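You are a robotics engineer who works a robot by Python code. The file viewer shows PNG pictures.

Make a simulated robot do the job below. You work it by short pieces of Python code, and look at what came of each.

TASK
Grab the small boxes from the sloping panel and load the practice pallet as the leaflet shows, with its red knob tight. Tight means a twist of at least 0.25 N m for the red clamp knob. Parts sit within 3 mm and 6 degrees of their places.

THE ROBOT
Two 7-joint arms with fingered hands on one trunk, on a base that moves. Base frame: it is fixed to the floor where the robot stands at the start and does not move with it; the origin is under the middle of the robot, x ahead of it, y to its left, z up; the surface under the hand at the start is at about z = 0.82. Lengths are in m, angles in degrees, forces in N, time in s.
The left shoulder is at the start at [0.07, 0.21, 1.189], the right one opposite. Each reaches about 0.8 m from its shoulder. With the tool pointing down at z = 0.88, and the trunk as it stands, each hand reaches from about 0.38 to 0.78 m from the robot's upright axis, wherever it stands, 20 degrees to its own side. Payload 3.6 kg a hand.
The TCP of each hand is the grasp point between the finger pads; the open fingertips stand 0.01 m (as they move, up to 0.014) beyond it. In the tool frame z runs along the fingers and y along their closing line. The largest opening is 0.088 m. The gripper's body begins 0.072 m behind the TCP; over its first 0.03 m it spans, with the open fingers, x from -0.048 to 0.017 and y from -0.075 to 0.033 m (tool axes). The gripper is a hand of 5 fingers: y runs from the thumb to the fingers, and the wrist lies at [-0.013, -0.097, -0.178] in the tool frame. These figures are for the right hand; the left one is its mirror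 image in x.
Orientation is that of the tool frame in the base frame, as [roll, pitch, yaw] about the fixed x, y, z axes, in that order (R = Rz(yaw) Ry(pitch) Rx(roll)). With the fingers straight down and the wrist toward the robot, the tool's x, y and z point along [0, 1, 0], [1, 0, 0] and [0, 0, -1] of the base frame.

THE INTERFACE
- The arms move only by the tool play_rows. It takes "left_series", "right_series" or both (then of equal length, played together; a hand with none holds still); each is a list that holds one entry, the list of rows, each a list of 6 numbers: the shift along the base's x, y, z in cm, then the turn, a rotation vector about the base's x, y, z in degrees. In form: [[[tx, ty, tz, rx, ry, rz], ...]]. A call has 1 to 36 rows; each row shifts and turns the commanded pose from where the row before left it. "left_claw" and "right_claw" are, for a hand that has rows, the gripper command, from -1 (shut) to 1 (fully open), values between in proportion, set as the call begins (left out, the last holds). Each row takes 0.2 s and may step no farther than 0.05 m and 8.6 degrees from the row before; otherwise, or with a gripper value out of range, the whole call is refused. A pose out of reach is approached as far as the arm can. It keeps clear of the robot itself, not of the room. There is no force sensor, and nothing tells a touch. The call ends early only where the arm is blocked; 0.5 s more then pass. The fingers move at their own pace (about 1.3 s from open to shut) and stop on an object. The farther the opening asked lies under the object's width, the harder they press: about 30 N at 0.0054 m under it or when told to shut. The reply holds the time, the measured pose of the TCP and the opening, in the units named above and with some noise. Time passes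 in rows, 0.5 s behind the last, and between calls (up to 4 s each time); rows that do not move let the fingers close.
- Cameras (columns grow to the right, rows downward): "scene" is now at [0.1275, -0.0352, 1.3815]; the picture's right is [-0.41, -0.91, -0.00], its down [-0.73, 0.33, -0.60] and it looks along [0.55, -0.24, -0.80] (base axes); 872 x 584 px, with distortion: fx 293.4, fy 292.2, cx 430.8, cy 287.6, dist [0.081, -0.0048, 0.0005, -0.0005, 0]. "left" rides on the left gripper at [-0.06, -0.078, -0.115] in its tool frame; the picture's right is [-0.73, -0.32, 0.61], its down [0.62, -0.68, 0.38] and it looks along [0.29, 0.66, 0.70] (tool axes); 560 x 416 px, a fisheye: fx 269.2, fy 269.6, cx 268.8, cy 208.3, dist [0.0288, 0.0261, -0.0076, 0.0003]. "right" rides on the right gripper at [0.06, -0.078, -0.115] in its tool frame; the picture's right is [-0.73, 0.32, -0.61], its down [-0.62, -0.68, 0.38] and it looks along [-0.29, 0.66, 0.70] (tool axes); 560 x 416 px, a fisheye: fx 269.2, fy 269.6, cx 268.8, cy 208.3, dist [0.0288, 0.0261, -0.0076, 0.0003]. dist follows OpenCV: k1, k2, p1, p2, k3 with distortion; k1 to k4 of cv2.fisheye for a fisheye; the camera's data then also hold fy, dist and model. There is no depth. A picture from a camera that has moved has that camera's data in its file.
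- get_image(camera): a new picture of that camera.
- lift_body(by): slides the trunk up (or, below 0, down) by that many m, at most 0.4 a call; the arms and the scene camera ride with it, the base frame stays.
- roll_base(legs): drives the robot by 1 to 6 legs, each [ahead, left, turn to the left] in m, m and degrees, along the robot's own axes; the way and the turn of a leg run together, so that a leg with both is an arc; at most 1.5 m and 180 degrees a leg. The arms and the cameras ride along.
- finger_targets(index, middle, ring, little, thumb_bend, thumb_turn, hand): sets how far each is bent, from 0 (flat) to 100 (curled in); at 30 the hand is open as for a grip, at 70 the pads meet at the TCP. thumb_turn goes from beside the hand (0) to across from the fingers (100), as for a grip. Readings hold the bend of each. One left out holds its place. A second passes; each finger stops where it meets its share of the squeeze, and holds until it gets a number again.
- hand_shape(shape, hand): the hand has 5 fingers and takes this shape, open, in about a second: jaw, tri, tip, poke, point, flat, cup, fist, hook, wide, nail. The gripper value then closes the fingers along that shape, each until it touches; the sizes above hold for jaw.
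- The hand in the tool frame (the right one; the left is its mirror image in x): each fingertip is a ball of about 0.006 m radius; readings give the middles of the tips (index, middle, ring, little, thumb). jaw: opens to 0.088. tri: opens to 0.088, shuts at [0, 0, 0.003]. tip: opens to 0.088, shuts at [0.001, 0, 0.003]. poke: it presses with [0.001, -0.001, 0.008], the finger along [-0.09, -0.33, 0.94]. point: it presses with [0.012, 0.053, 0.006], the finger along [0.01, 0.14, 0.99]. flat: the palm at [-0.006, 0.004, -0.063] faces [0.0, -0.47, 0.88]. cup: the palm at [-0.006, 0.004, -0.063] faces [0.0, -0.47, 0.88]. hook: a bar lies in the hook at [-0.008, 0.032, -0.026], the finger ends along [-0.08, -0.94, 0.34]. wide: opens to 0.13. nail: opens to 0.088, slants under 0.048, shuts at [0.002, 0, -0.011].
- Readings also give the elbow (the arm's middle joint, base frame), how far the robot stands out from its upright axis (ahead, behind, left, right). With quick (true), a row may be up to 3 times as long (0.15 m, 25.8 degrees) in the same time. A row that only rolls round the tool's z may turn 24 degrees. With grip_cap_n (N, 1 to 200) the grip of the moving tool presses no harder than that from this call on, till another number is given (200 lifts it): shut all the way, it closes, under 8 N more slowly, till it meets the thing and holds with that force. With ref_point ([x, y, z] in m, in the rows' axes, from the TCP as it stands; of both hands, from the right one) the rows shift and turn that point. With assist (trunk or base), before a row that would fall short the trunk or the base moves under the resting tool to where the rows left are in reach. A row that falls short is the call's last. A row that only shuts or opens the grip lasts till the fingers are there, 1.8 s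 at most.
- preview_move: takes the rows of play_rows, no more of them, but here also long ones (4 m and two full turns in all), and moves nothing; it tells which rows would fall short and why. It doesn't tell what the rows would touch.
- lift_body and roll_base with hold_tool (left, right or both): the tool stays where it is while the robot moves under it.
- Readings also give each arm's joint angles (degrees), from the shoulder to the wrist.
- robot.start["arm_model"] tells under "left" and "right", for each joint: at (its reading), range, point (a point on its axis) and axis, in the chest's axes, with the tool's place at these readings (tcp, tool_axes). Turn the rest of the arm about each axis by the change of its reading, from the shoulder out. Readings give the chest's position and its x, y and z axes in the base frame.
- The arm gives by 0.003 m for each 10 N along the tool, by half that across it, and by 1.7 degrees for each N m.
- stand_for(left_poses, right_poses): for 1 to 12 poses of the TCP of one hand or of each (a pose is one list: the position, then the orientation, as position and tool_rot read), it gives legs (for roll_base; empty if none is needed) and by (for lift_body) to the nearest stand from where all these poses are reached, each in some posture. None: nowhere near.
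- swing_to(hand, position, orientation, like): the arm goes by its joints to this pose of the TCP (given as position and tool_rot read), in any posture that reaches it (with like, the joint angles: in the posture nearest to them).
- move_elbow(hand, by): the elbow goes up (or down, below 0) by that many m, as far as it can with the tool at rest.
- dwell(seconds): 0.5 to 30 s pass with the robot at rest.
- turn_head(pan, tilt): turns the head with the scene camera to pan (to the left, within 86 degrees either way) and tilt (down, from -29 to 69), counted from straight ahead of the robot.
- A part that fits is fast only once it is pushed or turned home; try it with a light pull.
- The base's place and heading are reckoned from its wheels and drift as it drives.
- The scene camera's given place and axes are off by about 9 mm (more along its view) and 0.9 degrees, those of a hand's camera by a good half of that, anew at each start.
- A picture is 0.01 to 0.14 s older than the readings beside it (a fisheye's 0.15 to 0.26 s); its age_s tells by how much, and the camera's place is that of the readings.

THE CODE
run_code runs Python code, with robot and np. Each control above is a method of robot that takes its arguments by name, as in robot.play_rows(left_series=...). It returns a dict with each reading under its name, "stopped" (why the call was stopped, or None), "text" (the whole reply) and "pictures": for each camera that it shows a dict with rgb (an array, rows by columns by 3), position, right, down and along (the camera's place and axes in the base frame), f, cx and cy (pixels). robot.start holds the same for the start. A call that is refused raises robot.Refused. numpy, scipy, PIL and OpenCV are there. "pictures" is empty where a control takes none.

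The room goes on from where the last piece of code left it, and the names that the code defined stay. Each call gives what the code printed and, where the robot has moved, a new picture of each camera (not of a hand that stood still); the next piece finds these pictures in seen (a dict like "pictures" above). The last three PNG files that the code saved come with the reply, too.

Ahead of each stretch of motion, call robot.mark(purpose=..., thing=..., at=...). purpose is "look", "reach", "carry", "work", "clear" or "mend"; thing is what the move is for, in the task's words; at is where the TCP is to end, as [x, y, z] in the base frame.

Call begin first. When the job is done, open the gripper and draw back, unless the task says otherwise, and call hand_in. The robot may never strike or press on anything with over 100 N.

Request:
begin()

```text
The code runs in /workdir/runs/start0.
time: 0.0
left_position: [0.5352, 0.0121, 1.2549]
left_tool_rot: [-180.0, -0.1, 90.1]
left_width: 0.0877
left_shape: jaw
left_bend: [30.0, 30.0, 30.0, 30.0, 30.0, 97.0]
left_fingertips: [[-0.0053, 0.0492, 0.002], [0.0094, 0.0502, 0.0026], [0.0225, 0.0498, 0.0002], [0.0357, 0.0475, -0.0161], [-0.0001, -0.0501, 0.0013]]
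left_joint angles: [131.6, 18.4, -101.0, 86.1, 95.1, -80.8, 66.8]
left_elbow: [0.2981, 0.2801, 1.3829]
right_position: [0.3624, -0.4383, 1.2657]
right_tool_rot: [-179.9, -0.1, 90.1]
right_width: 0.0878
right_shape: jaw
right_bend: [30.0, 30.0, 30.0, 30.0, 30.0, 97.0]
right_fingertips: [[0.0053, 0.0492, 0.0021], [-0.0084, 0.0508, 0.0027], [-0.0226, 0.0498, -0.0003], [-0.0364, 0.0476, -0.0164], [0.0005, -0.0499, 0.001]]
right_joint angles: [40.7, 113.9, -6.3, 107.8, 112.3, -80.9, 13.8]
right_elbow: [0.0102, -0.4924, 1.2986]
trunk travel left (down, up): [-0.725, 0.215]
robot x, y, heading: [-0.0007, 0.0025, 0.2]
stands out: [0.599, 0.267, 0.346, 0.564]
chest position: [0.0017, -0.0016, 1.1893]
chest axes: [[1.0, 0.0, -0.0019], [0.0, 1.0, 0.0014], [0.0019, -0.0014, 1.0]]
head pan, tilt: [-24.0, 53.0]
at 0 s; pictures: scene, right, left
```

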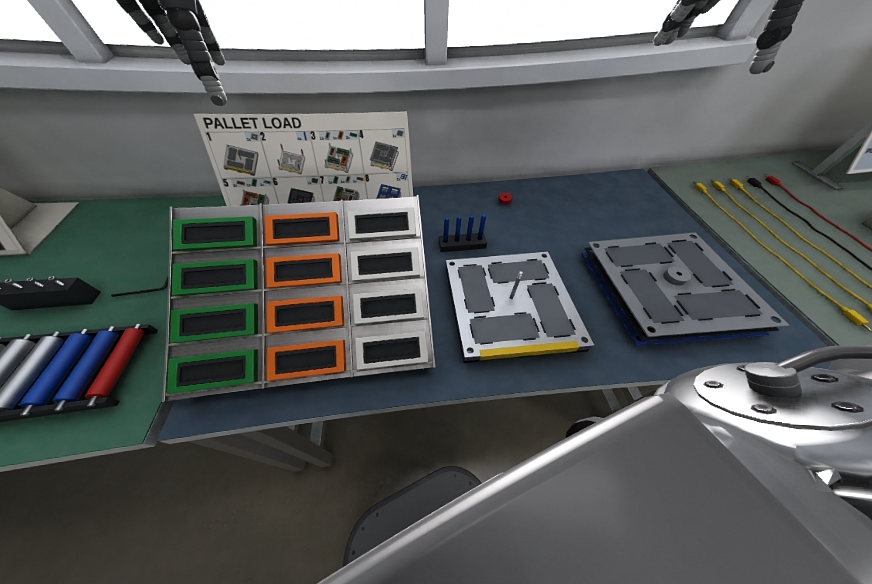

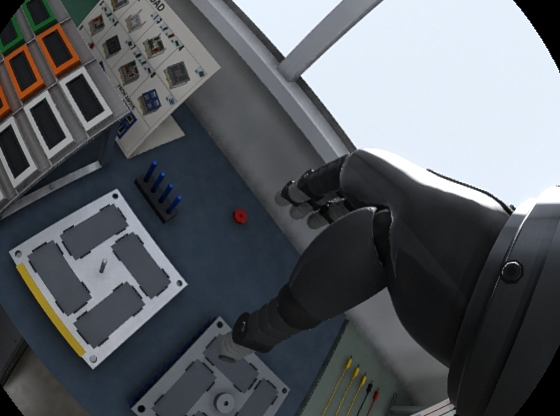

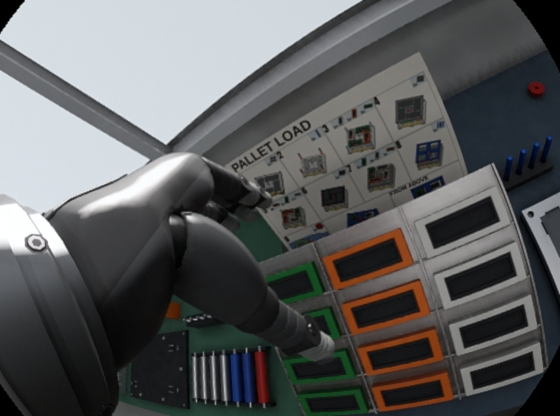

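```python
from PIL import Image
import cv2, json
print(robot.start.keys())
for k,v in robot.start['pictures'].items():
    print(k, {a:(b if a!='rgb' else b.shape) for a,b in v.items()})
print(robot.start['arm_model'])
def crop(img, box, s, name):
    x0,y0,x1,y1=box
    im=cv2.resize(img[y0:y1,x0:x1],None,fx=s,fy=s,interpolation=cv2.INTER_CUBIC)
    Image.fromarray(im).save(name)
P=robot.start['pictures']
crop(P['scene']['rgb'],(180,100,430,220),5,'a.png')
crop(P['left']['rgb'],(220,40,480,260),5,'b.png')
crop(P['scene']['rgb'],(420,170,800,380),4,'c.png')
print([m for m in dir(robot) if not m.startswith('_')])
```

```text
dict_keys(['stopped', 'text', 'time', 'left_position', 'left_tool_rot', 'left_width', 'left_shape', 'left_bend', 'left_fingertips', 'left_joint angles', 'left_elbow', 'right_position', 'right_tool_rot', 'right_width', 'right_shape', 'right_bend', 'right_fingertips', 'right_joint angles', 'right_elbow', 'trunk travel left (down, up)', 'robot x, y, heading', 'stands out', 'chest position', 'chest axes', 'head pan, tilt', 'pictures', 'arm_model'])
scene {'position': array([ 0.1275, -0.0352,  1.3815]), 'right': array([-4.068e-01, -9.135e-01, -5.000e-04]), 'down': array([-0.7305,  0.3256, -0.6003]), 'along': array([ 0.5485, -0.2438, -0.7998]), 'f': 293.4, 'cx': 430.8, 'cy': 287.6, 'fy': 292.2, 'dist': array([ 0.081 , -0.0048,  0.0005, -0.0005,  0.    ]), 'model': 'radial', 'age_s': 0.025, 'rgb': (584, 872, 3)}
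right {'position': array([ 0.2861, -0.379 ,  1.3807]), 'right': array([ 0.3246, -0.7269,  0.6051]), 'down': array([-0.6815, -0.6234, -0.3833]), 'along': array([ 0.6559, -0.2879, -0.6978]), 'f': 269.2, 'cx': 268.8, 'cy': 208.3, 'fy': 269.6, 'dist': array([ 0.0288,  0.0261, -0.0076,  0.0003]), 'model': 'fisheye', 'age_s': 0.216, 'rgb': (416, 560, 3)}
left {'position': array([ 0.4574, -0.0465,  1.3697]), 'right': array([-0.3233, -0.7246, -0.6086]), 'down': array([-0.6809,  0.6247, -0.3822]), 'along': array([ 0.6571,  0.2908, -0.6954]), 'f': 269.2, 'cx': 268.8, 'cy': 208.3, 'fy': 269.6, 'dist': array([ 0.0288,  0.0261, -0.0076,  0.0003]), 'model': 'fisheye', 'age_s': 0.237, 'rgb': (416, 560, 3)}
{'left': {'at': [131.64, 18.42, -100.95, 86.07, 95.06, -80.83, 66.83], 'range': [[-66.0, 170.0], [-23.0, 147.0], [-147.0, 147.0], [2.0, 144.0], [-164.0, 164.0], [-81.0, 81.0], [-172.0, 172.0]], 'point': [[0.0677, 0.144, 0.0001], [0.0677, 0.212, 0.0], [0.1329, 0.2411, 0.0581], [0.2953, 0.2821, 0.1956], [0.353, 0.2086, 0.2239], [0.4333, 0.0289, 0.2456], [0.4665, 0.0288, 0.2018]], 'axis': [[0.0, -1.0, 0.0014], [-0.6658, 0.0011, 0.7461], [-0.7079, -0.3169, -0.6313], [0.6089, 0.1792, -0.7727], [-0.4057, 0.9074, -0.1093], [-0.7327, -0.3944, -0.5546], [-0.6041, 0.0016, 0.7969]], 'slides': [False, False, False, False, False, False, False], 'tcp': [0.5307, 0.0159, 0.0681], 'tool_axes': [[0.0001, 1.0, -0.0019], [1.0, -0.0001, 0.0028], [0.0028, -0.0019, -1.0]]}, 'right': {'at': [40.7, 113.9, -6.32, 107.76, 112.28, -80.86, 13.81], 'range': [[-66.0, 170.0], [-23.0, 147.0], [-147.0, 147.0], [2.0, 144.0], [-164.0, 164.0], [-81.0, 81.0], [-172.0, 172.0]], 'point': [[0.0677, -0.1407, 0.0005], [0.0677, -0.2086, 0.0006], [0.0434, -0.2927, 0.0289], [0.0103, -0.4902, 0.1117], [0.0904, -0.4939, 0.1675], [0.2606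, -0.4469, 0.2571], [0.2938, -0.447, 0.2132]], 'axis': [[0.0, -1.0, 0.0014], [-0.7569, -0.0009, -0.6536], [-0.2648, -0.9138, 0.3079], [-0.5106, 0.4038, 0.7591], [0.8598, 0.237, 0.4523], [0.191, -0.9707, 0.1455], [0.604, -0.0006, -0.797]], 'slides': [False, False, False, False, False, False, False], 'tcp': [0.358, -0.4345, 0.0795], 'tool_axes': [[-0.0008, 1.0, -0.0013], [1.0, 0.0008, 0.0027], [0.0027, -0.0013, -1.0]]}}
['Refused', 'start']
at 0 s; pictures: a.png, b.png, c.png
```

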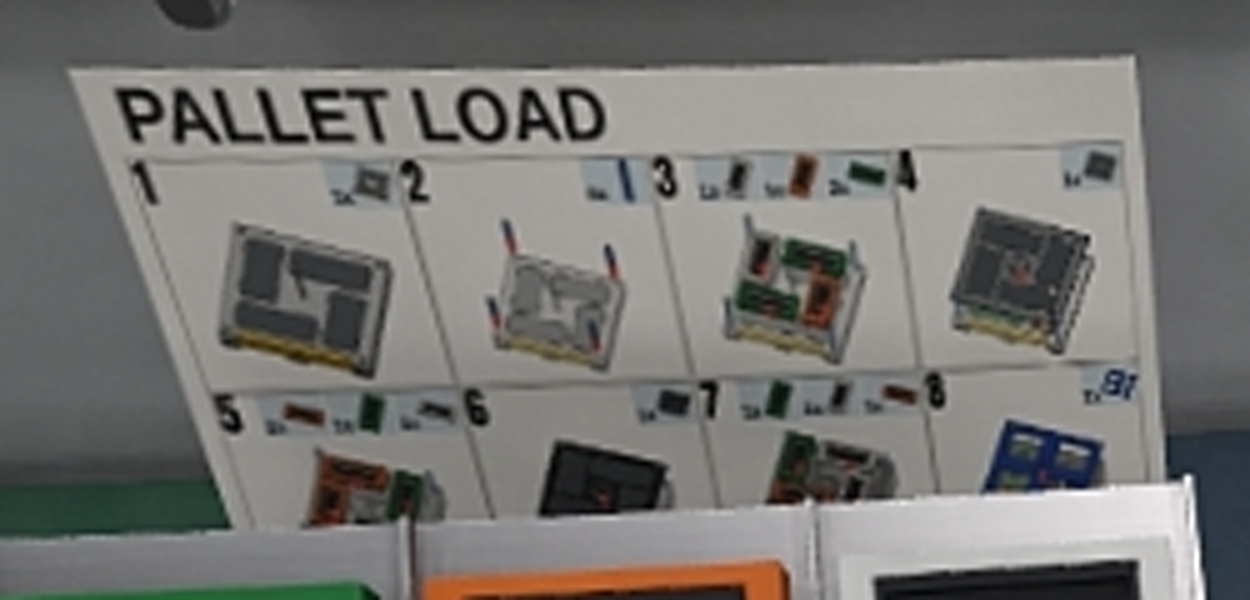

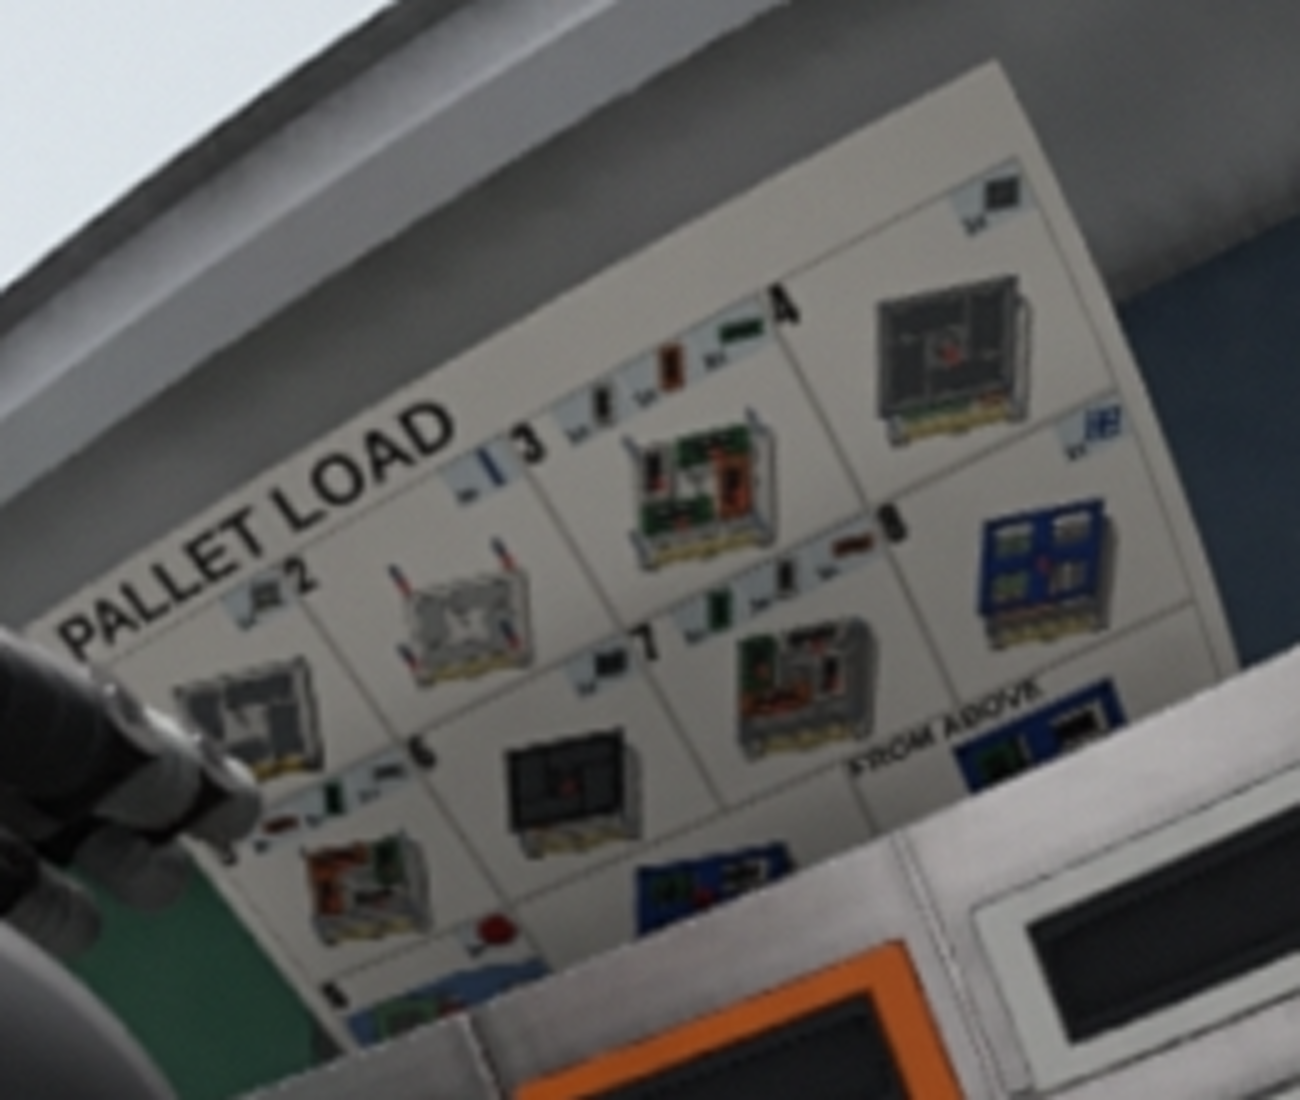

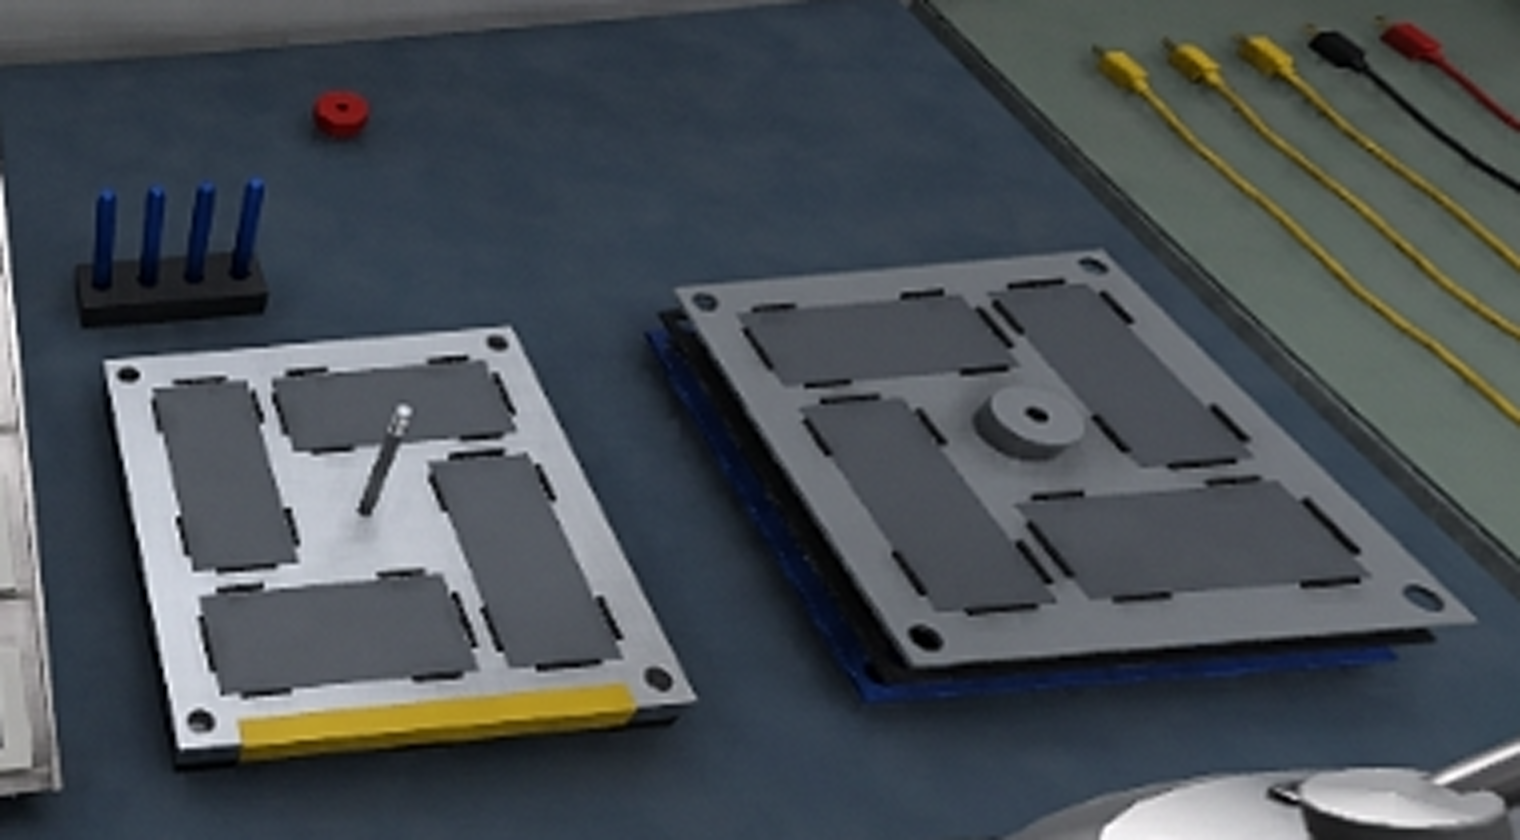

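```python
import time
from scipy.spatial.transform import Rotation as Rot
from scipy.optimize import least_squares
np.set_printoptions(precision=4,suppress=True,linewidth=160)
def Kof(c): return np.array([[c['f'],0,c['cx']],[0,c['fy'],c['cy']],[0,0,1.]])
def Rc(c):
    R=np.array([c['right'],c['down'],c['along']],float)
    u,s,vt=np.linalg.svd(R); return u@vt
def proj(c,X):
    X=np.atleast_2d(np.array(X,float)); p=(X-c['position'])@Rc(c).T
    d=c['dist']
    if c['model']=='fisheye':
        r=np.hypot(p[:,0],p[:,1]); th=np.arctan2(r,p[:,2]); t2=th*th
        td=th*(1+d[0]*t2+d[1]*t2**2+d[2]*t2**3+d[3]*t2**4)
        s=td/np.maximum(r,1e-12); x=p[:,0]*s; y=p[:,1]*s
    else:
        a=p[:,0]/p[:,2]; b=p[:,1]/p[:,2]; r2=a*a+b*b
        k=1+d[0]*r2+d[1]*r2**2+d[4]*r2**3
        x=a*k+2*d[2]*a*b+d[3]*(r2+2*a*a); y=b*k+d[2]*(r2+2*b*b)+2*d[3]*a*b
    return np.stack([c['f']*x+c['cx'],c['fy']*y+c['cy']],1)
def ray(c,uv):
    uv=np.atleast_2d(np.array(uv,float)); d=np.array(c['dist'],float)
    if c['model']=='fisheye':
        x=(uv[:,0]-c['cx'])/c['f']; y=(uv[:,1]-c['cy'])/c['fy']; td=np.hypot(x,y); th=td.copy()
        for i in range(20):
            t2=th*th; f=th*(1+d[0]*t2+d[1]*t2**2+d[2]*t2**3+d[3]*t2**4)-td
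            th-=f/(1+3*d[0]*t2+5*d[1]*t2**2+7*d[2]*t2**3+9*d[3]*t2**4)
        s=np.sin(th)/np.maximum(td,1e-12); v=np.stack([x*s,y*s,np.cos(th)],1)
    else:
        n=cv2.undistortPointsIter(uv.reshape(-1,1,2),Kof(c),d,None,None,(3,100,1e-10)).reshape(-1,2)
        v=np.c_[n,np.ones(len(n))]; v/=np.linalg.norm(v,axis=1)[:,None]
    return v@Rc(c)
def onz(c,uv,z):
    r=ray(c,uv); t=(z-c['position'][2])/r[:,2]; return c['position']+r*t[:,None]
def onplane(c,uv,p0,n):
    r=ray(c,uv); t=((np.array(p0)-c['position'])@n)/(r@n); return c['position']+r*t[:,None]
def tri(obs):
    A=np.zeros((3,3)); b=np.zeros(3)
    for c,uv in obs:
        r=ray(c,uv)[0]; M=np.eye(3)-np.outer(r,r); A+=M; b+=M@c['position']
    X=np.linalg.solve(A,b)
    return X,[float(np.linalg.norm(proj(c,X)[0]-uv)) for c,uv in obs]
def rect(c,o,ex,ey,w,h,res):
    # picture of the plane o+a*ex+b*ey
    a,b=np.meshgrid(np.arange(0,w,res),np.arange(0,h,res))
    X=np.array(o)+a.reshape(-1,1)*np.array(ex)+b.reshape(-1,1)*np.array(ey)
    uv=proj(c,X).astype(np.float32)
    return cv2.remap(c['rgb'],uv[:,0].reshape(a.shape),uv[:,1].reshape(a.shape),cv2.INTER_CUBIC)
r=robot.get_image(camera='scene'); print(r['text']); print(r['pictures'].keys())
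```

```text
taken
dict_keys(['scene'])
at 0 s; pictures: none, as the robot has not moved
```

```python
def avg(cam,n=6):
    L=[robot.get_image(camera=cam)['pictures'][cam] for i in range(n)]
    c=dict(L[-1]); c['rgb']=np.mean([l['rgb'].astype(float) for l in L],0).round().astype(np.uint8)
    for k in ['position','right','down','along']: c[k]=np.mean([l[k] for l in L],0)
    c['spread']=np.std([l['position'] for l in L],0)
    return c
S0=avg('scene',8); L0=avg('left',8); R0=avg('right',8)
for c in (S0,L0,R0): print(c['position'],c['spread'],c['along'])
im=rect(S0,[0.95,0.45,0.83],[0,-1,0],[-1,0,0],1.25,0.7,0.0008)
Image.fromarray(im).save('a.png')
crop(S0['rgb'],(150,185,450,410),5,'b.png')
crop(R0['rgb'],(0,130,310,416),4,'c.png')
```

```text
[ 0.1275 -0.0352  1.3815] [0. 0. 0.] [ 0.5485 -0.2438 -0.7998]
[ 0.4574 -0.0465  1.3697] [0. 0. 0.] [ 0.6571  0.2908 -0.6954]
[ 0.2861 -0.379   1.3807] [0. 0. 0.] [ 0.6559 -0.2879 -0.6978]
at 0 s; pictures: a.png, b.png, c.png
```

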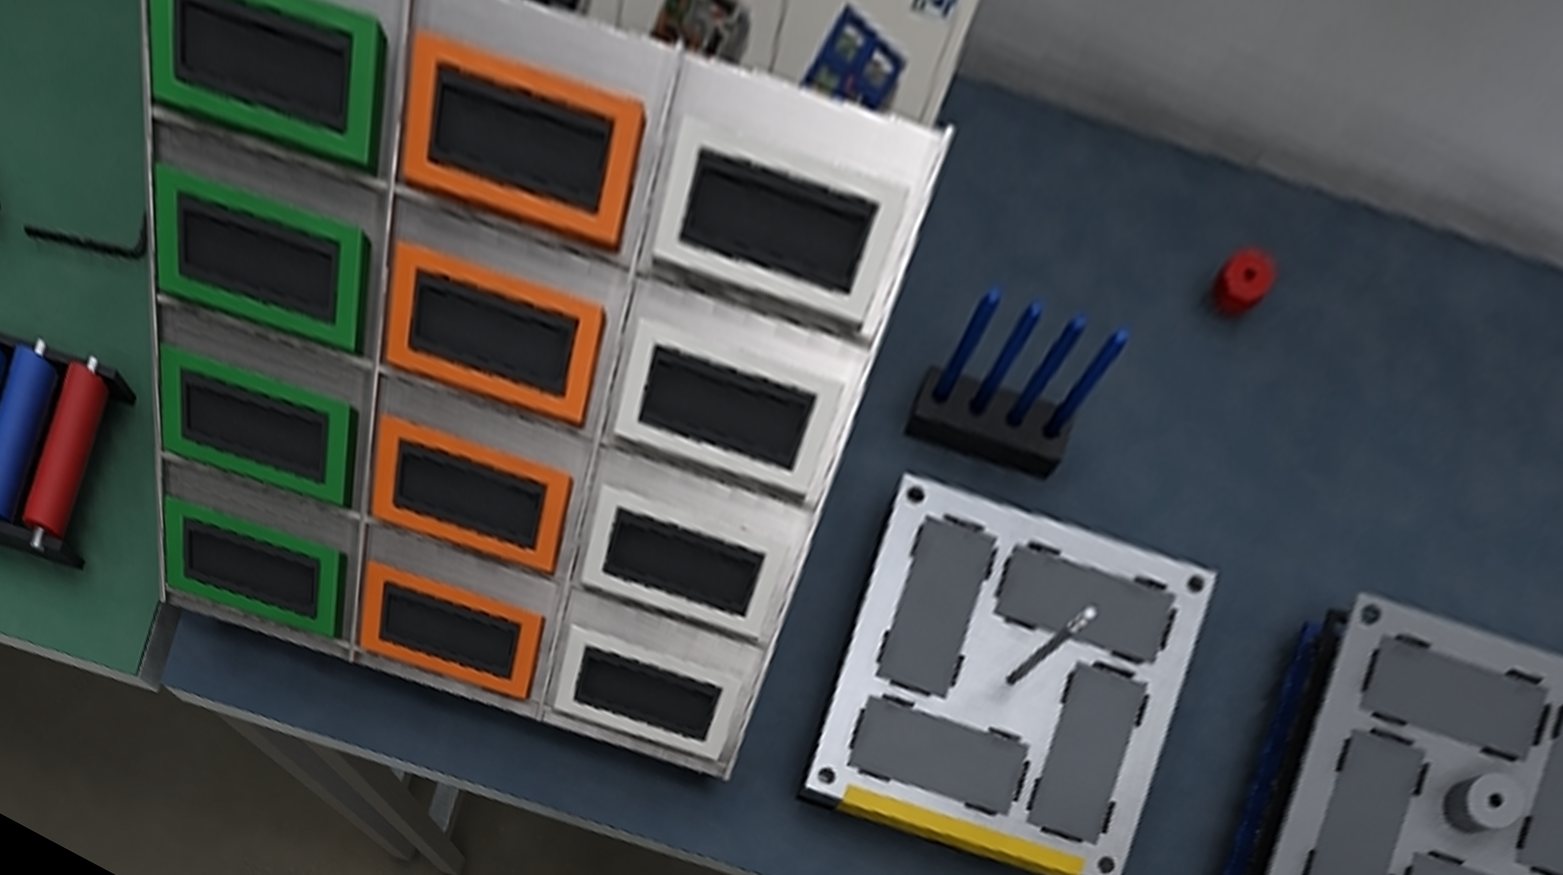

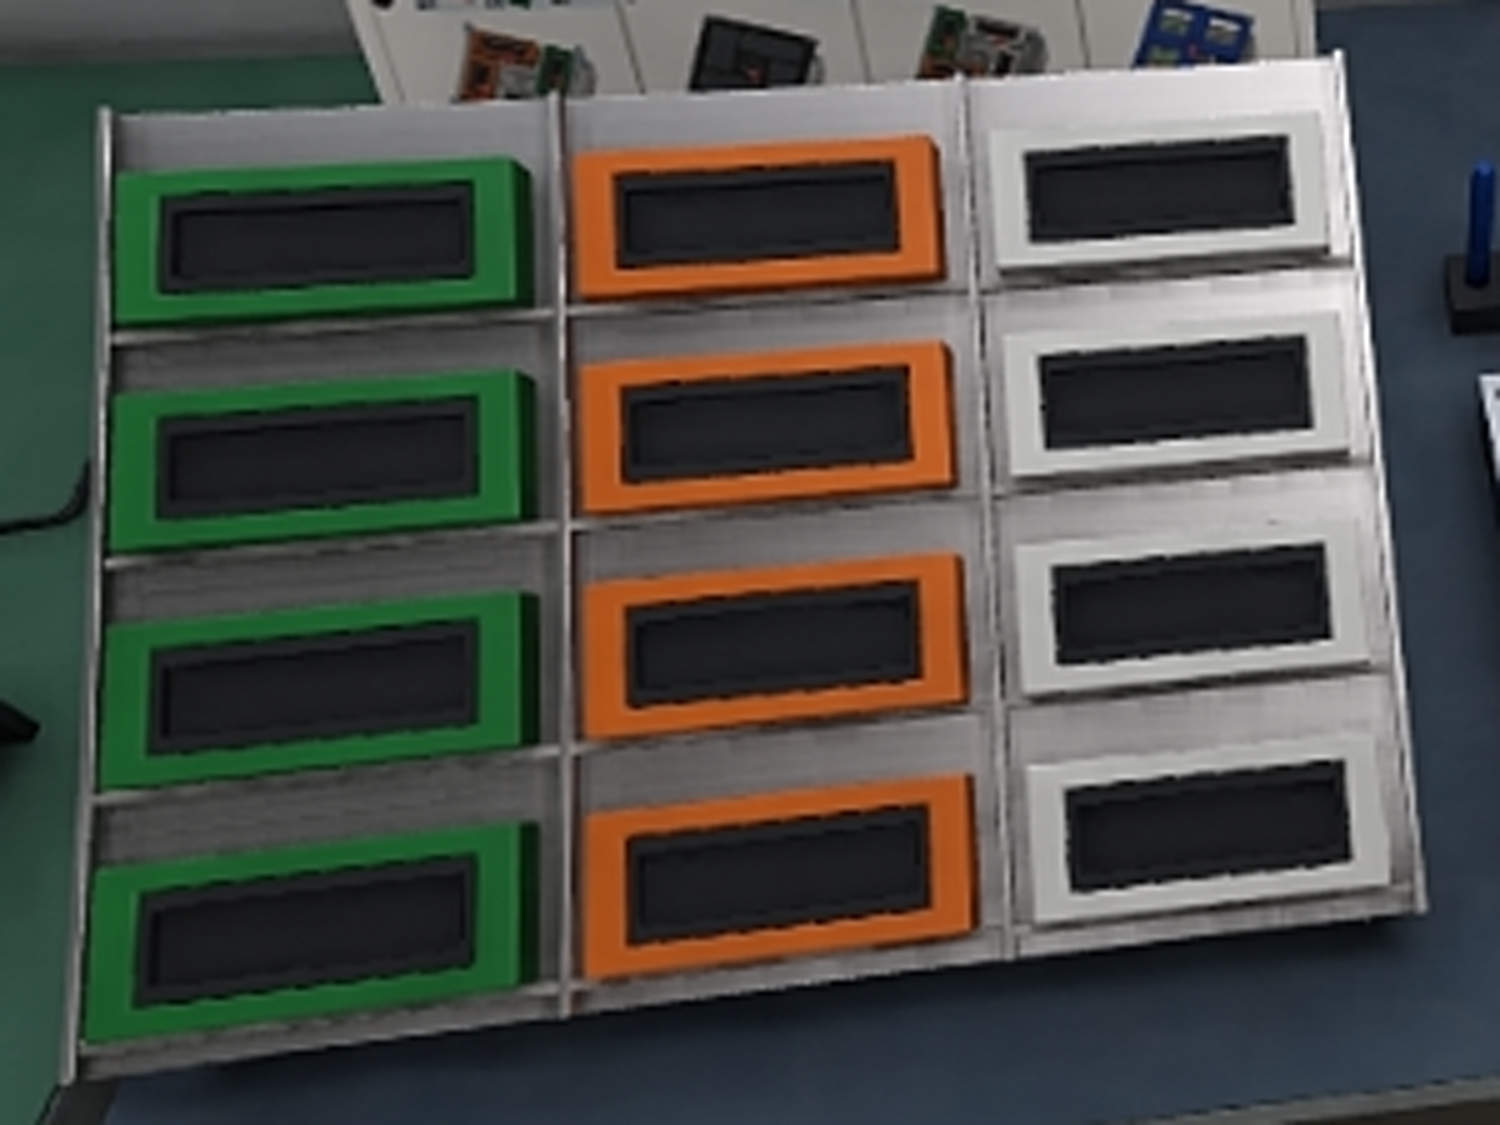

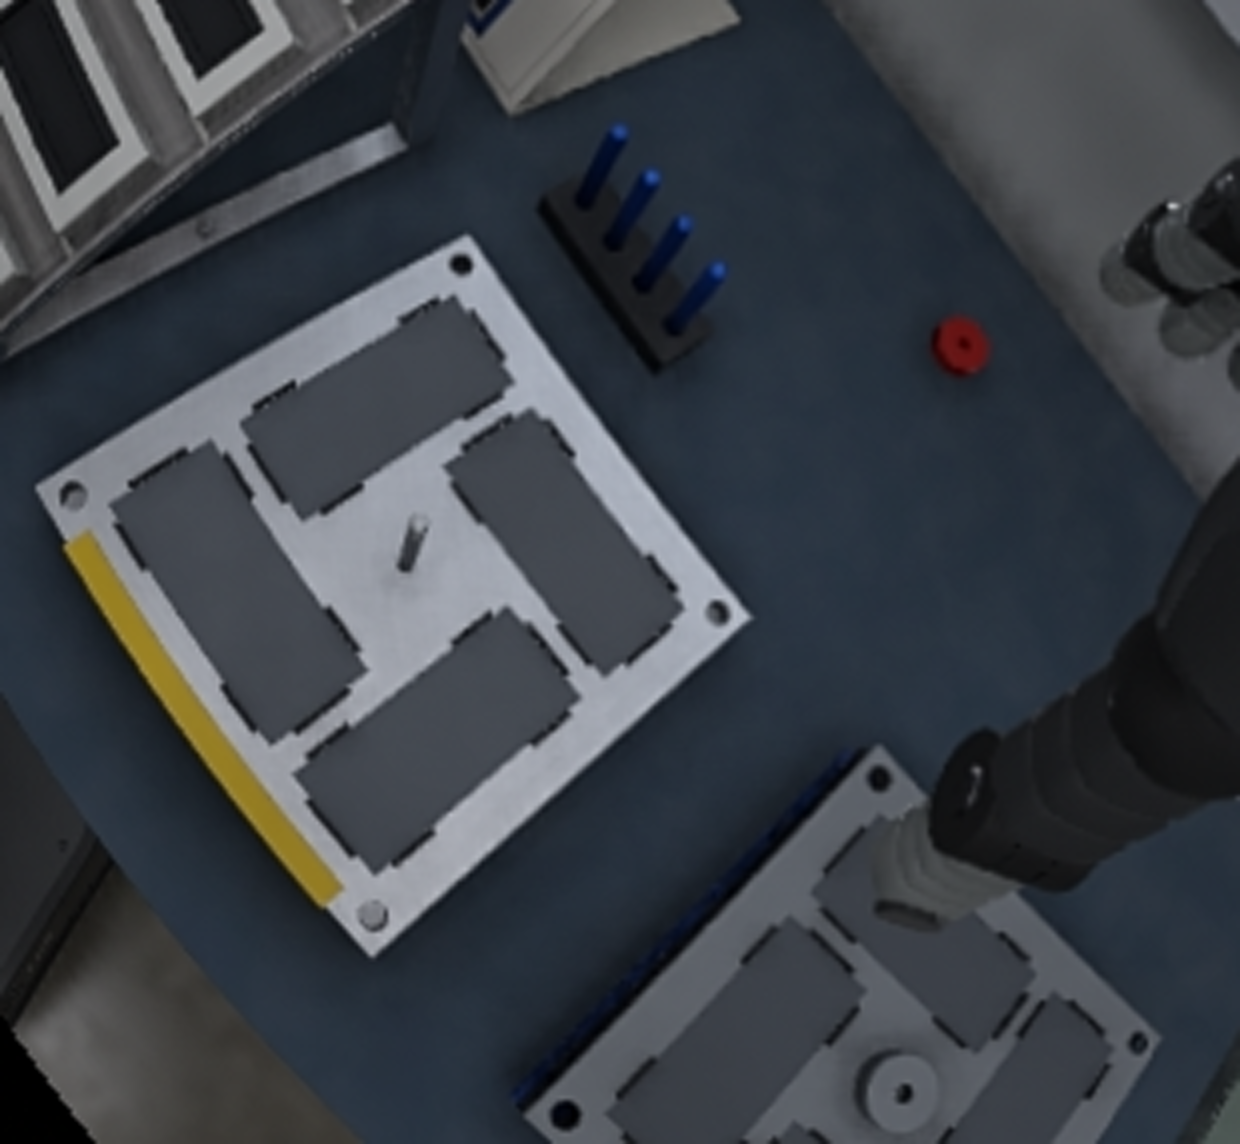

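```python
def Z(box,s):
    return lambda u,v: np.array([box[0]+(u+.5)/s-.5, box[1]+(v+.5)/s-.5])
zs=Z((420,170),4); zr=Z((0,130),4)
pts={'cFL':((177,750),(37,488)),'cBL':((104,360),(468,235)),'cBR':((511,325),(753,617)),'cFR':((697,700),(373,958)),
'hFL':((201,720),(73,495)),'hBL':((128,374),(461,263)),'hBR':((497,343),(718,612)),'hFR':((658,679),(373,915)),
'stud0':((365,513),(405,568)),'stud1':((403,410),(420,520)),
'p0':((107,193),(620,130)),'p1':((156,188),(652,176)),'p2':((206,184),(684,222)),'p3':((255,181),(717,268)),
'pb0':((102,286),(585,203)),'pb3':((240,273),(676,329)),
'knob':((342,107),(964,344)),'plBL':((675,288),(877,743)),'plBR':((1103,250),(1163,1037)),'plFL':((912,667),(524,1106)),'hub':((1036,413),(904,1093))}
T0={}
for k,(a,b) in pts.items():
    X,e=tri([(S0,zs(*a)),(R0,zr(*b))]); T0[k]=X; print(k,X,np.round(e,1))
for a,b in [('cFL','cBL'),('cBL','cBR'),('cBR','cFR'),('cFR','cFL'),('hFL','hBL'),('hBL','hBR'),('hBR','hFR'),('hFR','hFL'),('plBL','plBR'),('plBL','plFL')]:
    d=T0[b]-T0[a]; print(a,b,np.linalg.norm(d),np.degrees(np.arctan2(d[1],d[0])))
crop(L0['rgb'],(260,140,560,416),4,'a.png')
crop(R0['rgb'],(0,0,230,230),5,'b.png')
```

```text
cFL [ 0.3116 -0.1907  0.8436] [2.5 2.7]
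cBL [ 0.5489 -0.2657  0.8509] [2.1 2.4]
cBR [ 0.4747 -0.5054  0.8515] [1.3 1.5]
cFR [ 0.2354 -0.4317  0.8482] [1.8 1.7]
hFL [ 0.3197 -0.2074  0.8476] [2.2 2.4]
hBL [ 0.5332 -0.2737  0.8512] [1.9 2.2]
hBR [ 0.4657 -0.4881  0.852 ] [1.3 1.4]
hFR [ 0.2515 -0.4224  0.8484] [1.6 1.5]
stud0 [ 0.3919 -0.3487  0.8478] [1.8 2.1]
stud1 [ 0.3931 -0.3474  0.9366] [1.5 1.8]
p0 [ 0.6176 -0.297   0.9162] [1.9 2.2]
p1 [ 0.6088 -0.3256  0.9165] [2.  2.4]
p2 [ 0.5987 -0.3538  0.9177] [2.  2.3]
p3 [ 0.5894 -0.3818  0.9178] [1.8 2.1]
pb0 [ 0.6189 -0.2985  0.8374] [2.  2.3]
pb3 [ 0.5912 -0.3853  0.8397] [1.8 2.1]
knob [ 0.7116 -0.5375  0.8423] [1.4 1.6]
plBL [ 0.4451 -0.5885  0.876 ] [0.9 1. ]
plBR [ 0.3724 -0.8342  0.8706] [0.6 0.4]
plFL [ 0.2094 -0.5178  0.8669] [0.1 0. ]
hub [ 0.2901 -0.6736  0.8877] [1.2 1. ]
cFL cBL 0.2489248250356037 -17.528724540682283
cBL cBR 0.25095984646467684 -107.18553463952708
cBR cFR 0.2504868825272386 162.87275478893685
cFR cFL 0.2527524111288306 72.43984467814452
hFL hBL 0.22361021419323 -17.264580040169882
hBL hBR 0.22479951088764646 -107.47671166520395
hBR hFR 0.22403203750447245 162.93608517114671
hFR hFL 0.22558594983115007 72.41723937394984
plBL plBR 0.25629733150976797 -106.47570839211708
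plBL plFL 0.24629725256524132 163.30606037940427
at 0 s; pictures: a.png, b.png
```

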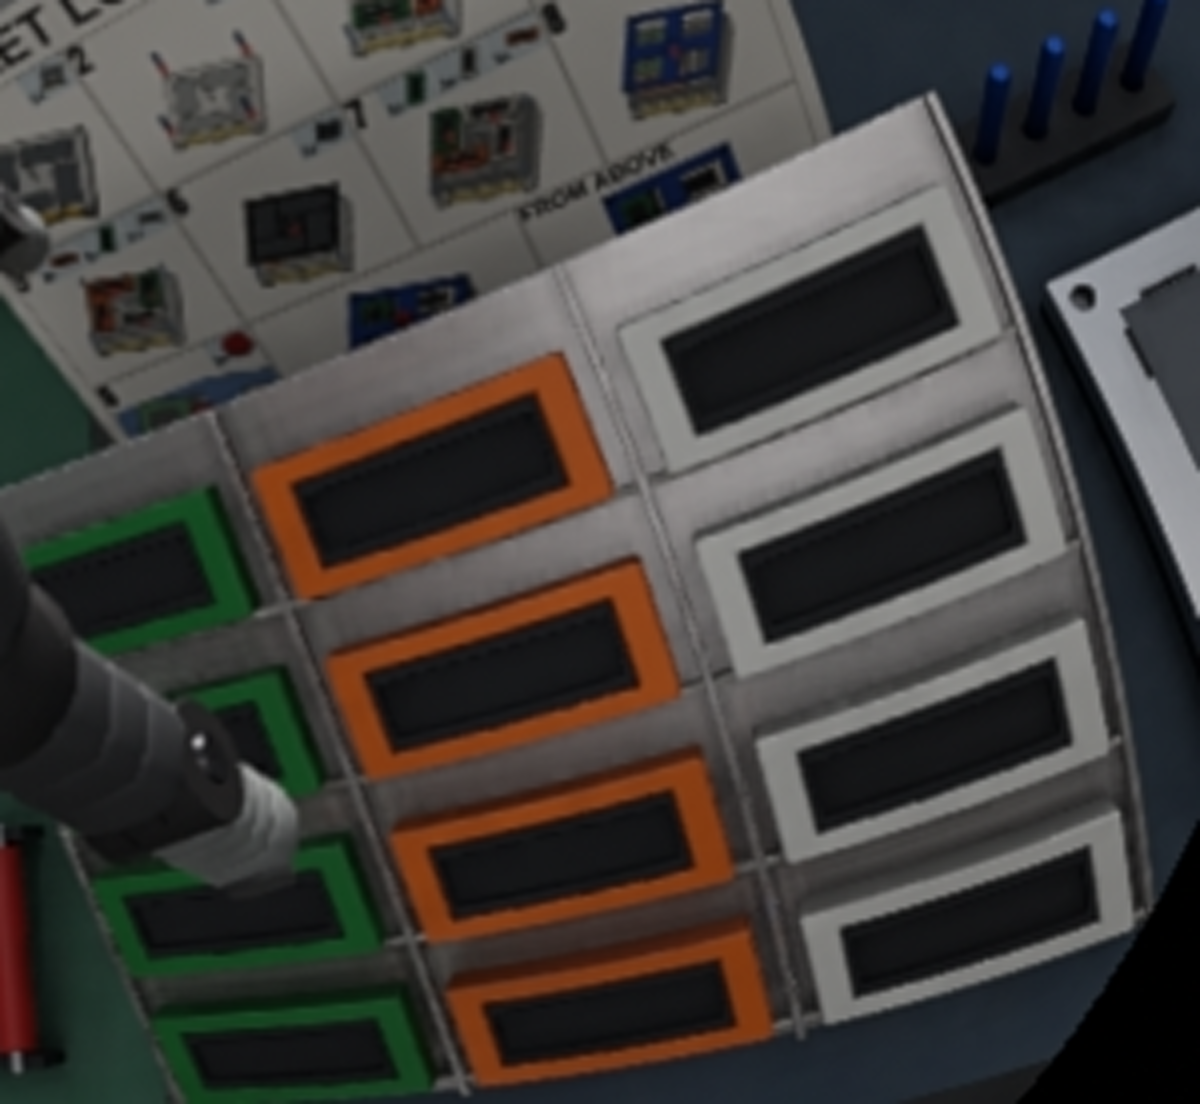

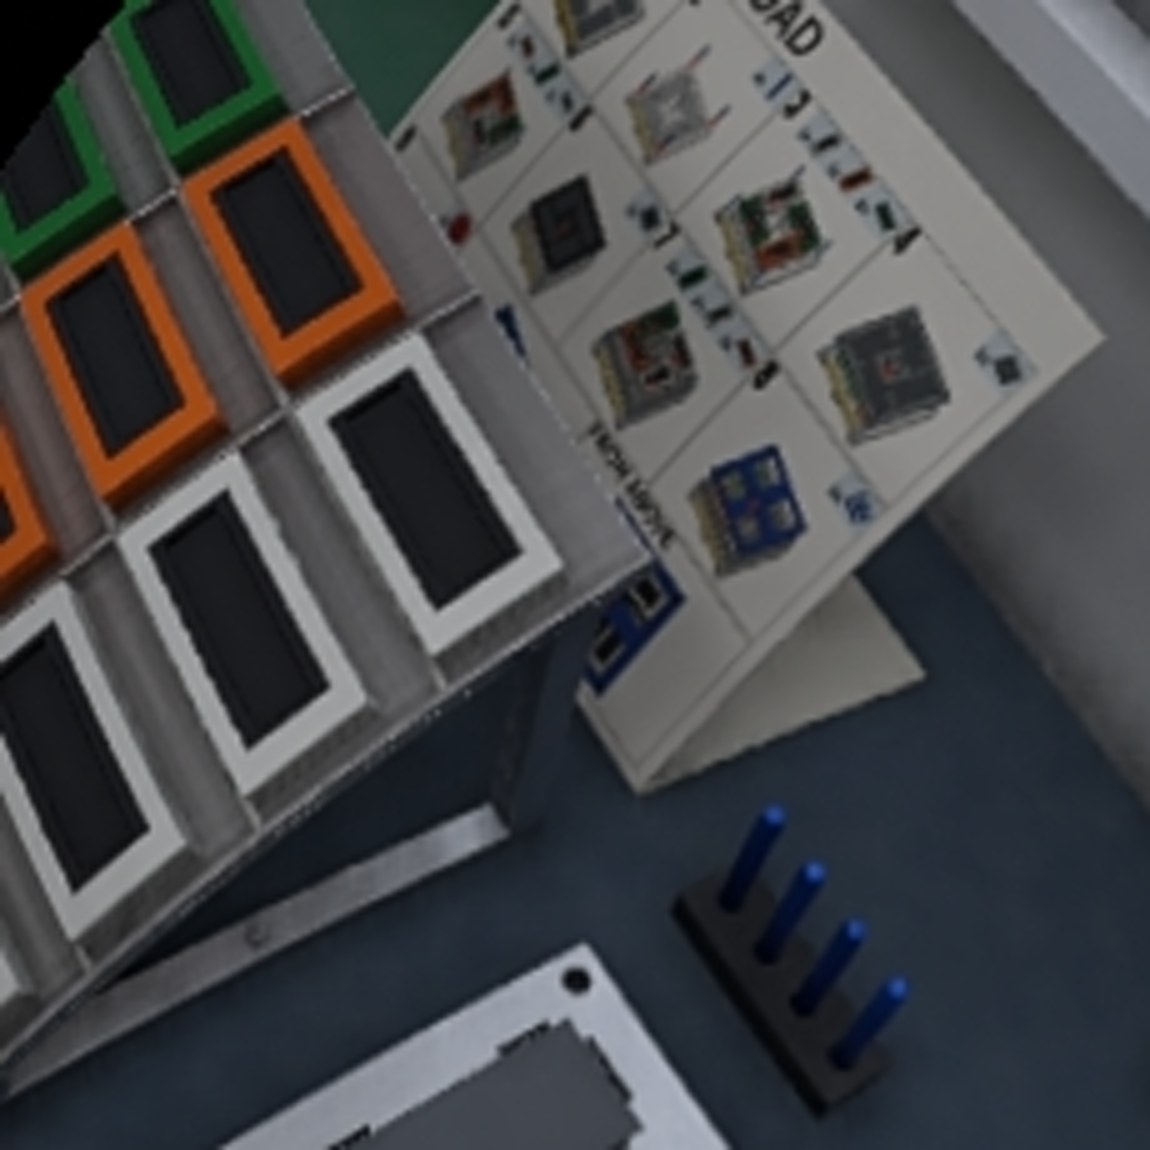

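```python
zs=Z((150,185),5); zl=Z((260,140),4); zr=Z((0,0),5)
pts2={'w0TL':((1024,150),(660,340),(412,365)),'w0TR':((1289,134),(922,224),(523,558)),'w0BR':((1296,225),(960,311),(438,612)),'w0BL':((1030,243),(697,437),(328,417)),
'o0TL':((613,175),(291,480),(283,140)),'o0TR':((898,159),(537,389),(364,283)),'o0BR':((901,250),(572,480),(287,340)),'o0BL':((617,270),(324,570),(209,191)),
'O0TL':((575,153),(252,469),(292,117)),'O0TR':((930,136),(561,352),(397,292)),'O0BR':((940,272),(613,494),(280,376)),'O0BL':((580,300),(300,600),(181,186)),
'w1TL':((1040,353),(737,552),(228,487)),'w1TR':((1307,333),(1003,446),(328,695)),'w1BR':((1313,425),(1028,538),(248,752)),'w1BL':((1046,450),(765,643),(148,544)),
'w3TL':((1063,787),(840,921),None),'w3TR':((1345,758),(1090,842),None),'w3BR':((1352,860),(1100,913),None),'w3BL':((1068,894),(854,999),None),
'O3TL':((585,815),(445,987),None),'O3TR':((968,773),(747,928),None),'O3BR':((972,930),(772,1037),None),'O3BL':((585,980),(478,1085),None),
'panTR':((1338,50),(931,92),(655,560)),'panT2':((961,75),(559,266),(478,297)),'panT1':((555,93),(212,413),(352,92))}
for k,(a,b,c) in pts2.items():
    o=[(S0,zs(*a)),(L0,zl(*b))]+([(R0,zr(*c))] if c else [])
    X,e=tri(o); T0[k]=X; print(k,X,np.round(e,1))
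for a,b in [('O0TL','O0TR'),('O0BL','O0BR'),('O0BL','O0TL'),('O0BR','O0TR'),('O3BL','O3BR'),('O3BL','O3TL'),('O3BL','O0BL'),('w3BL','w0BL'),('o0BL','w0BL'),('w0BL','w0BR'),('w0BL','w0TL')]:
    d=T0[b]-T0[a]; print(a,b,np.linalg.norm(d),np.degrees(np.arctan2(d[1],d[0])),np.degrees(np.arcsin(d[2]/np.linalg.norm(d))))
# leaflet
zs=Z((180,100),5); zl=Z((220,40),5)
for k,o in {'lfTR':[(S0,zs(1134,55)),(L0,zl(996,60)),(R0,zr(1106,337))],'lf4':[(S0,zs(1020,272)),(L0,zl(950,352)),(R0,zr(889,369))],'lf6':[(S0,zs(605,497)),(L0,zl(568,785)),(R0,zr(565,231))],'lf8':[(S0,zs(1043,474)),(L0,zl(1046,568)),(R0,zr(754,508))]}.items():
    X,e=tri(o); T0[k]=X; print(k,X,np.round(e,1))
```

```text
w0TL [ 0.5904 -0.0892  1.0123] [4.2 2.6 2.8]
w0TR [ 0.5607 -0.1835  1.0113] [3.6 2.3 3. ]
w0BR [ 0.5327 -0.1748  0.9946] [3.  1.6 2.4]
w0BL [ 0.5605 -0.0795  0.9953] [4.  2.5 2.6]
o0TL [0.6329 0.049  1.0128] [5.3 2.5 2.3]
o0TR [ 0.6031 -0.045   1.0137] [4.  2.1 2.3]
o0BR [ 0.5758 -0.0356  0.994 ] [4.7 2.3 2.9]
o0BL [0.604  0.059  0.9937] [5.6 2.3 2.7]
O0TL [0.6447 0.0589 1.0157] [5.8 2.1 2.8]
O0TR [ 0.6072 -0.0591  1.017 ] [4.  2.3 2.3]
O0BR [ 0.5648 -0.0453  0.9886] [4.4 2.5 2.9]
O0BL [0.6012 0.0747 0.9876] [5.2 2.1 2.6]
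w1TL [ 0.524  -0.0686  0.975 ] [3.9 2.2 2.8]
w1TR [ 0.4935 -0.163   0.9744] [3.9 1.9 3.5]
w1BR [ 0.4652 -0.1532  0.9574] [3.5 1.8 2.9]
w1BL [ 0.4943 -0.0587  0.9572] [3.6 2.  2.5]
w3TL [ 0.3909 -0.0248  0.9091] [2.5 2.9]
w3TR [ 0.3609 -0.1173  0.9092] [1.3 1.7]
w3BR [ 0.3324 -0.1086  0.8898] [1.9 2.3]
w3BL [ 0.3595 -0.0144  0.8935] [2.3 2.6]
O3TL [0.4447 0.1222 0.9125] [3.5 3. ]
O3TR [0.4078 0.0046 0.9124] [2.  2.2]
O3BR [0.3622 0.0193 0.8899] [2.1 2.2]
O3BL [0.399  0.1364 0.8884] [3.3 2.7]
panTR [ 0.5897 -0.2171  1.0203] [3.8 2.7 2.9]
panT2 [ 0.6324 -0.0782  1.019 ] [4.8 2.2 3.2]
panT1 [0.6752 0.0602 1.0189] [6.6 2.3 3.2]
O0TL O0TR 0.12380693796652027 -107.64171657187845 0.6212330411355442
O0BL O0BR 0.12548470187376892 -106.88932357523369 0.46912220448515146
O0BL O0TL 0.05413233398850182 -19.997092169064427 31.225722225820608
O0BR O0TR 0.052866016908226926 -17.940242144301866 32.465105400664775
O3BL O3BR 0.1226936198694175 -107.45306833595204 0.7364882446939959
O3BL O3TL 0.05362226230286039 -17.227490658948476 26.683999279984253
O3BL O0BL 0.23356889217612323 -16.946498000138863 25.14114576073154
w3BL w0BL 0.2345078099669948 -17.950047822203754 25.732866392723498
o0BL w0BL 0.14518499288952746 -107.46364174651374 0.6338385203095616
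w0BL w0BR 0.09926677137015161 -106.23441742552129 -0.3911908450795933
w0BL w0TL 0.03576521052709941 -17.98163618129085 28.43644886837011
lfTR [ 0.7722 -0.2699  1.0899] [4.2 3.  2. ]
lf4 [ 0.7518 -0.2028  1.0218] [3.9 2.5 2.3]
lf6 [ 0.7746 -0.0009  0.9444] [4.8 1.8 2.6]
lf8 [ 0.711  -0.1906  0.9468] [4.  2.7 2.7]
at 0 s; pictures: none, as the robot has not moved
```

```python
AM=robot.start['arm_model']
def rv(v): return Rot.from_rotvec(v).as_matrix()
def Rz(a): return rv([0,0,np.radians(a)])
def Ry(a): return rv([0,np.radians(a),0])
def Rx(a): return rv([np.radians(a),0,0])
def eul(e): return Rot.from_euler('xyz',e,degrees=True).as_matrix()
def toeul(R): return Rot.from_matrix(R).as_euler('xyz',degrees=True)
class Arm:
    def __init__(s,h):
        m=AM[h]; s.q0=np.array(m['at']); s.rng=np.array(m['range']); s.P=np.array(m['point']); s.A=np.array(m['axis']); s.A/=np.linalg.norm(s.A,axis=1)[:,None]
        s.t=np.array(m['tcp']); R=np.array(m['tool_axes']).T; u,_,vt=np.linalg.svd(R); s.R=u@vt
    def fk(s,q,full=False):
        R=np.eye(3); t=np.zeros(3); Ps=[];As=[]
        for i in range(7):
            Ps.append(R@s.P[i]+t); As.append(R@s.A[i])
            Ri=rv(s.A[i]*np.radians(q[i]-s.q0[i])); ti=s.P[i]-Ri@s.P[i]
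            t=R@ti+t; R=R@Ri
        if full: return R@s.t+t,R@s.R,np.array(Ps),np.array(As)
        return R@s.t+t,R@s.R
    def ik(s,p,R,q,it=60,center=0.3):
        q=np.array(q,float); mid=s.rng.mean(1); half=(s.rng[:,1]-s.rng[:,0])/2
        for k in range(it):
            pp,RR,Ps,As=s.fk(q,True)
            e=np.r_[p-pp,0.3*Rot.from_matrix(R@RR.T).as_rotvec()]
            J=np.vstack([np.cross(As,pp-Ps).T,0.3*As.T])
            Jp=J.T@np.linalg.inv(J@J.T+1e-4*np.eye(6))
            g=-((q-mid)/half)**5*(center if k<it-10 else 0)
            dq=Jp@e+(np.eye(7)-Jp@J)@g
            dq*=min(1,0.3/max(1e-9,np.abs(dq).max()))
            q=np.clip(q+np.degrees(dq),s.rng[:,0],s.rng[:,1])
        pp,RR=s.fk(q); err=np.linalg.norm(np.r_[p-pp,0.3*Rot.from_matrix(R@RR.T).as_rotvec()])
        return q,err,np.min(np.minimum(q-s.rng[:,0],s.rng[:,1]-q))
ARM={'left':Arm('left'),'right':Arm('right')}
for h in ARM:
    print(h,np.linalg.norm(ARM[h].P[3]-ARM[h].P[1]),np.linalg.norm(ARM[h].P[5]-ARM[h].P[3]))
RD=np.array([[0,1,0],[1,0,0],[0,0,-1.]]).T  # tool down
def keyposes():
    L={};Rr={}
    for cn,v in (('w',.043),('g',.333)):
        for rn,(u,z) in enumerate([(.575,.995),(.362,.893)]):
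            L[f'{cn}{rn}']=([u,v,z],Ry(-26)@RD)
    L['back']=([.547,-.248,.86],RD); L['front']=([.411,-.182,.86],RD); L['frontM']=([.411,-.248,.9],RD)
    L['frontUp']=([.411,-.248,.98],RD)
    L['lft']=([.512,-.147,.86],Rz(-90)@RD); L['rgt']=([.446,-.283,.86],Rz(-90)@RD); L['lftM']=([.446,-.147,.98],Rz(-90)@RD); L['rgtM']=([.512,-.283,.89],Rz(-90)@RD)
    Rr['post0']=([.678,-.098,.91],RD); Rr['post0up']=([.678,-.098,.97],RD); Rr['hBL']=([.591,-.103,.92],RD); Rr['hFL']=([.367,-.103,.92],RD); Rr['hFR']=([.367,-.327,.92],RD)
    Rr['plate']=([.479,-.555,.85],RD); Rr['plateP']=([.479,-.215,.97],RD); Rr['knob']=([.84,-.299,.835],RD); Rr['knob+']=([.479,-.215,.93],Rz(90)@RD); Rr['knob-']=([.479,-.215,.93],Rz(-45)@RD)
    return L,Rr
seed={'left':[40,40,-30,90,60,-40,20],'right':[40,40,-30,90,60,-40,20]}
def evalstand(u0,v0,hd,dz,show=False):
    L,Rr=keyposes(); out={}
    for h,D in (('left',L),('right',Rr)):
        for k,(p,R) in D.items():
            pc=Rz(-hd)@(np.array(p)-[u0,v0,1.189+dz]); Rc_=Rz(-hd)@R
            q,e,m=ARM[h].ik(pc,Rc_,seed[h])
            out[k]=(e,m)
            if show: print(h,k,q.round(0),round(e,4),round(m,0),'elbow',(Rz(hd)@ARM[h].fk(q,True)[2][3]+[u0,v0,1.189+dz]).round(2))
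    return out
evalstand(0,-0.12,0,0.05,True)
im=rect(R0,T0['stud0']+Rz(-17.4)@np.array([.14,.14,0.002]),Rz(-17.4)@[0,-1,0],Rz(-17.4)@[-1,0,0],.28,.28,.00025)
Image.fromarray(im).save('a.png')
```

```text
left 0.3081803530402287 0.29266745633910174
right 0.3081177210093571 0.2926877858742999
left w0 [ 29.  36. -39. 116.   2. -69.  50.] 0.0 12.0 elbow [0.22 0.26 1.02]
left w1 [-27.  32. -26. 139. -33. -54.  52.] 0.0 5.0 elbow [-0.03  0.24  0.99]
left g0 [ 13.  70. -19.  96.  47. -27.  27.] 0.0 48.0 elbow [0.12 0.38 1.14]
left g1 [-48.  39.  32. 116.  64. -20. -16.] 0.0 18.0 elbow [-0.09  0.3   1.07]
left back [ 62.  -7. -90.  62.  27. -71.  81.] 0.0 10.0 elbow [0.33 0.03 1.1 ]
left front [ -2. -17. -37. 105. -35. -80.  29.] 0.0 1.0 elbow [ 0.08 -0.02  0.95]
left frontM [  2. -23. -42.  97. -41. -81.  32.] 0.0329 0.0 elbow [ 0.1  -0.05  0.97]
left frontUp [ 107.  -11. -118.  103.   64.  -73.  123.] 0.0 8.0 elbow [0.36 0.01 1.31]
left lft [ 59.  18. -79.  72.  89. -54. -48.] 0.0 27.0 elbow [0.33 0.16 1.09]
left rgt [ 58.   2. -83.  71.  75. -51. -28.] 0.0 25.0 elbow [0.33 0.07 1.08]
left lftM [ 75.  29. -86. 101.  90. -54. -23.] 0.0 27.0 elbow [0.34 0.22 1.17]
left rgtM [ 64.  -4. -80.  53.  87. -54. -43.] 0.0 19.0 elbow [0.34 0.04 1.11]
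right post0 [ 68.  -2. -77.  43.  36. -58.  54.] 0.0 21.0 elbow [ 0.35 -0.29  1.13]
right post0up [ 78.   2. -87.  51.  48. -62.  58.] 0.0 19.0 elbow [ 0.37 -0.31  1.18]
right hBL [ 78.  13. -99.  79.  42. -67.  81.] 0.0 14.0 elbow [ 0.37 -0.37  1.17]
right hFL [-17. -23. -34. 125. -42. -81.  10.] 0.0191 0.0 elbow [ 0.01 -0.19  0.97]
right hFR [ 38.  69. -72. 143.  19. -75.  78.] 0.0 1.0 elbow [ 0.16 -0.61  1.14]
right plate [ 10.  71. -33.  95.  53. -36.  25.] 0.0 45.0 elbow [ 0.11 -0.61  1.13]
right plateP [  93.   39. -111.  122.   42.  -72.   96.] 0.0 9.0 elbow [ 0.32 -0.5   1.24]
right knob [ 65.   9. -97.  21.  71. -32.  29.] 0.1589 19.0 elbow [ 0.34 -0.35  1.1 ]
right knob+ [ 65.  44. -80.  96.  99. -57. -48.] 0.0 24.0 elbow [ 0.29 -0.52  1.14]
right knob- [  9. -23. -10. 109. -58. -81.  36.] 0.1011 0.0 elbow [ 0.14 -0.2   0.97]
at 0 s; pictures: a.png
```

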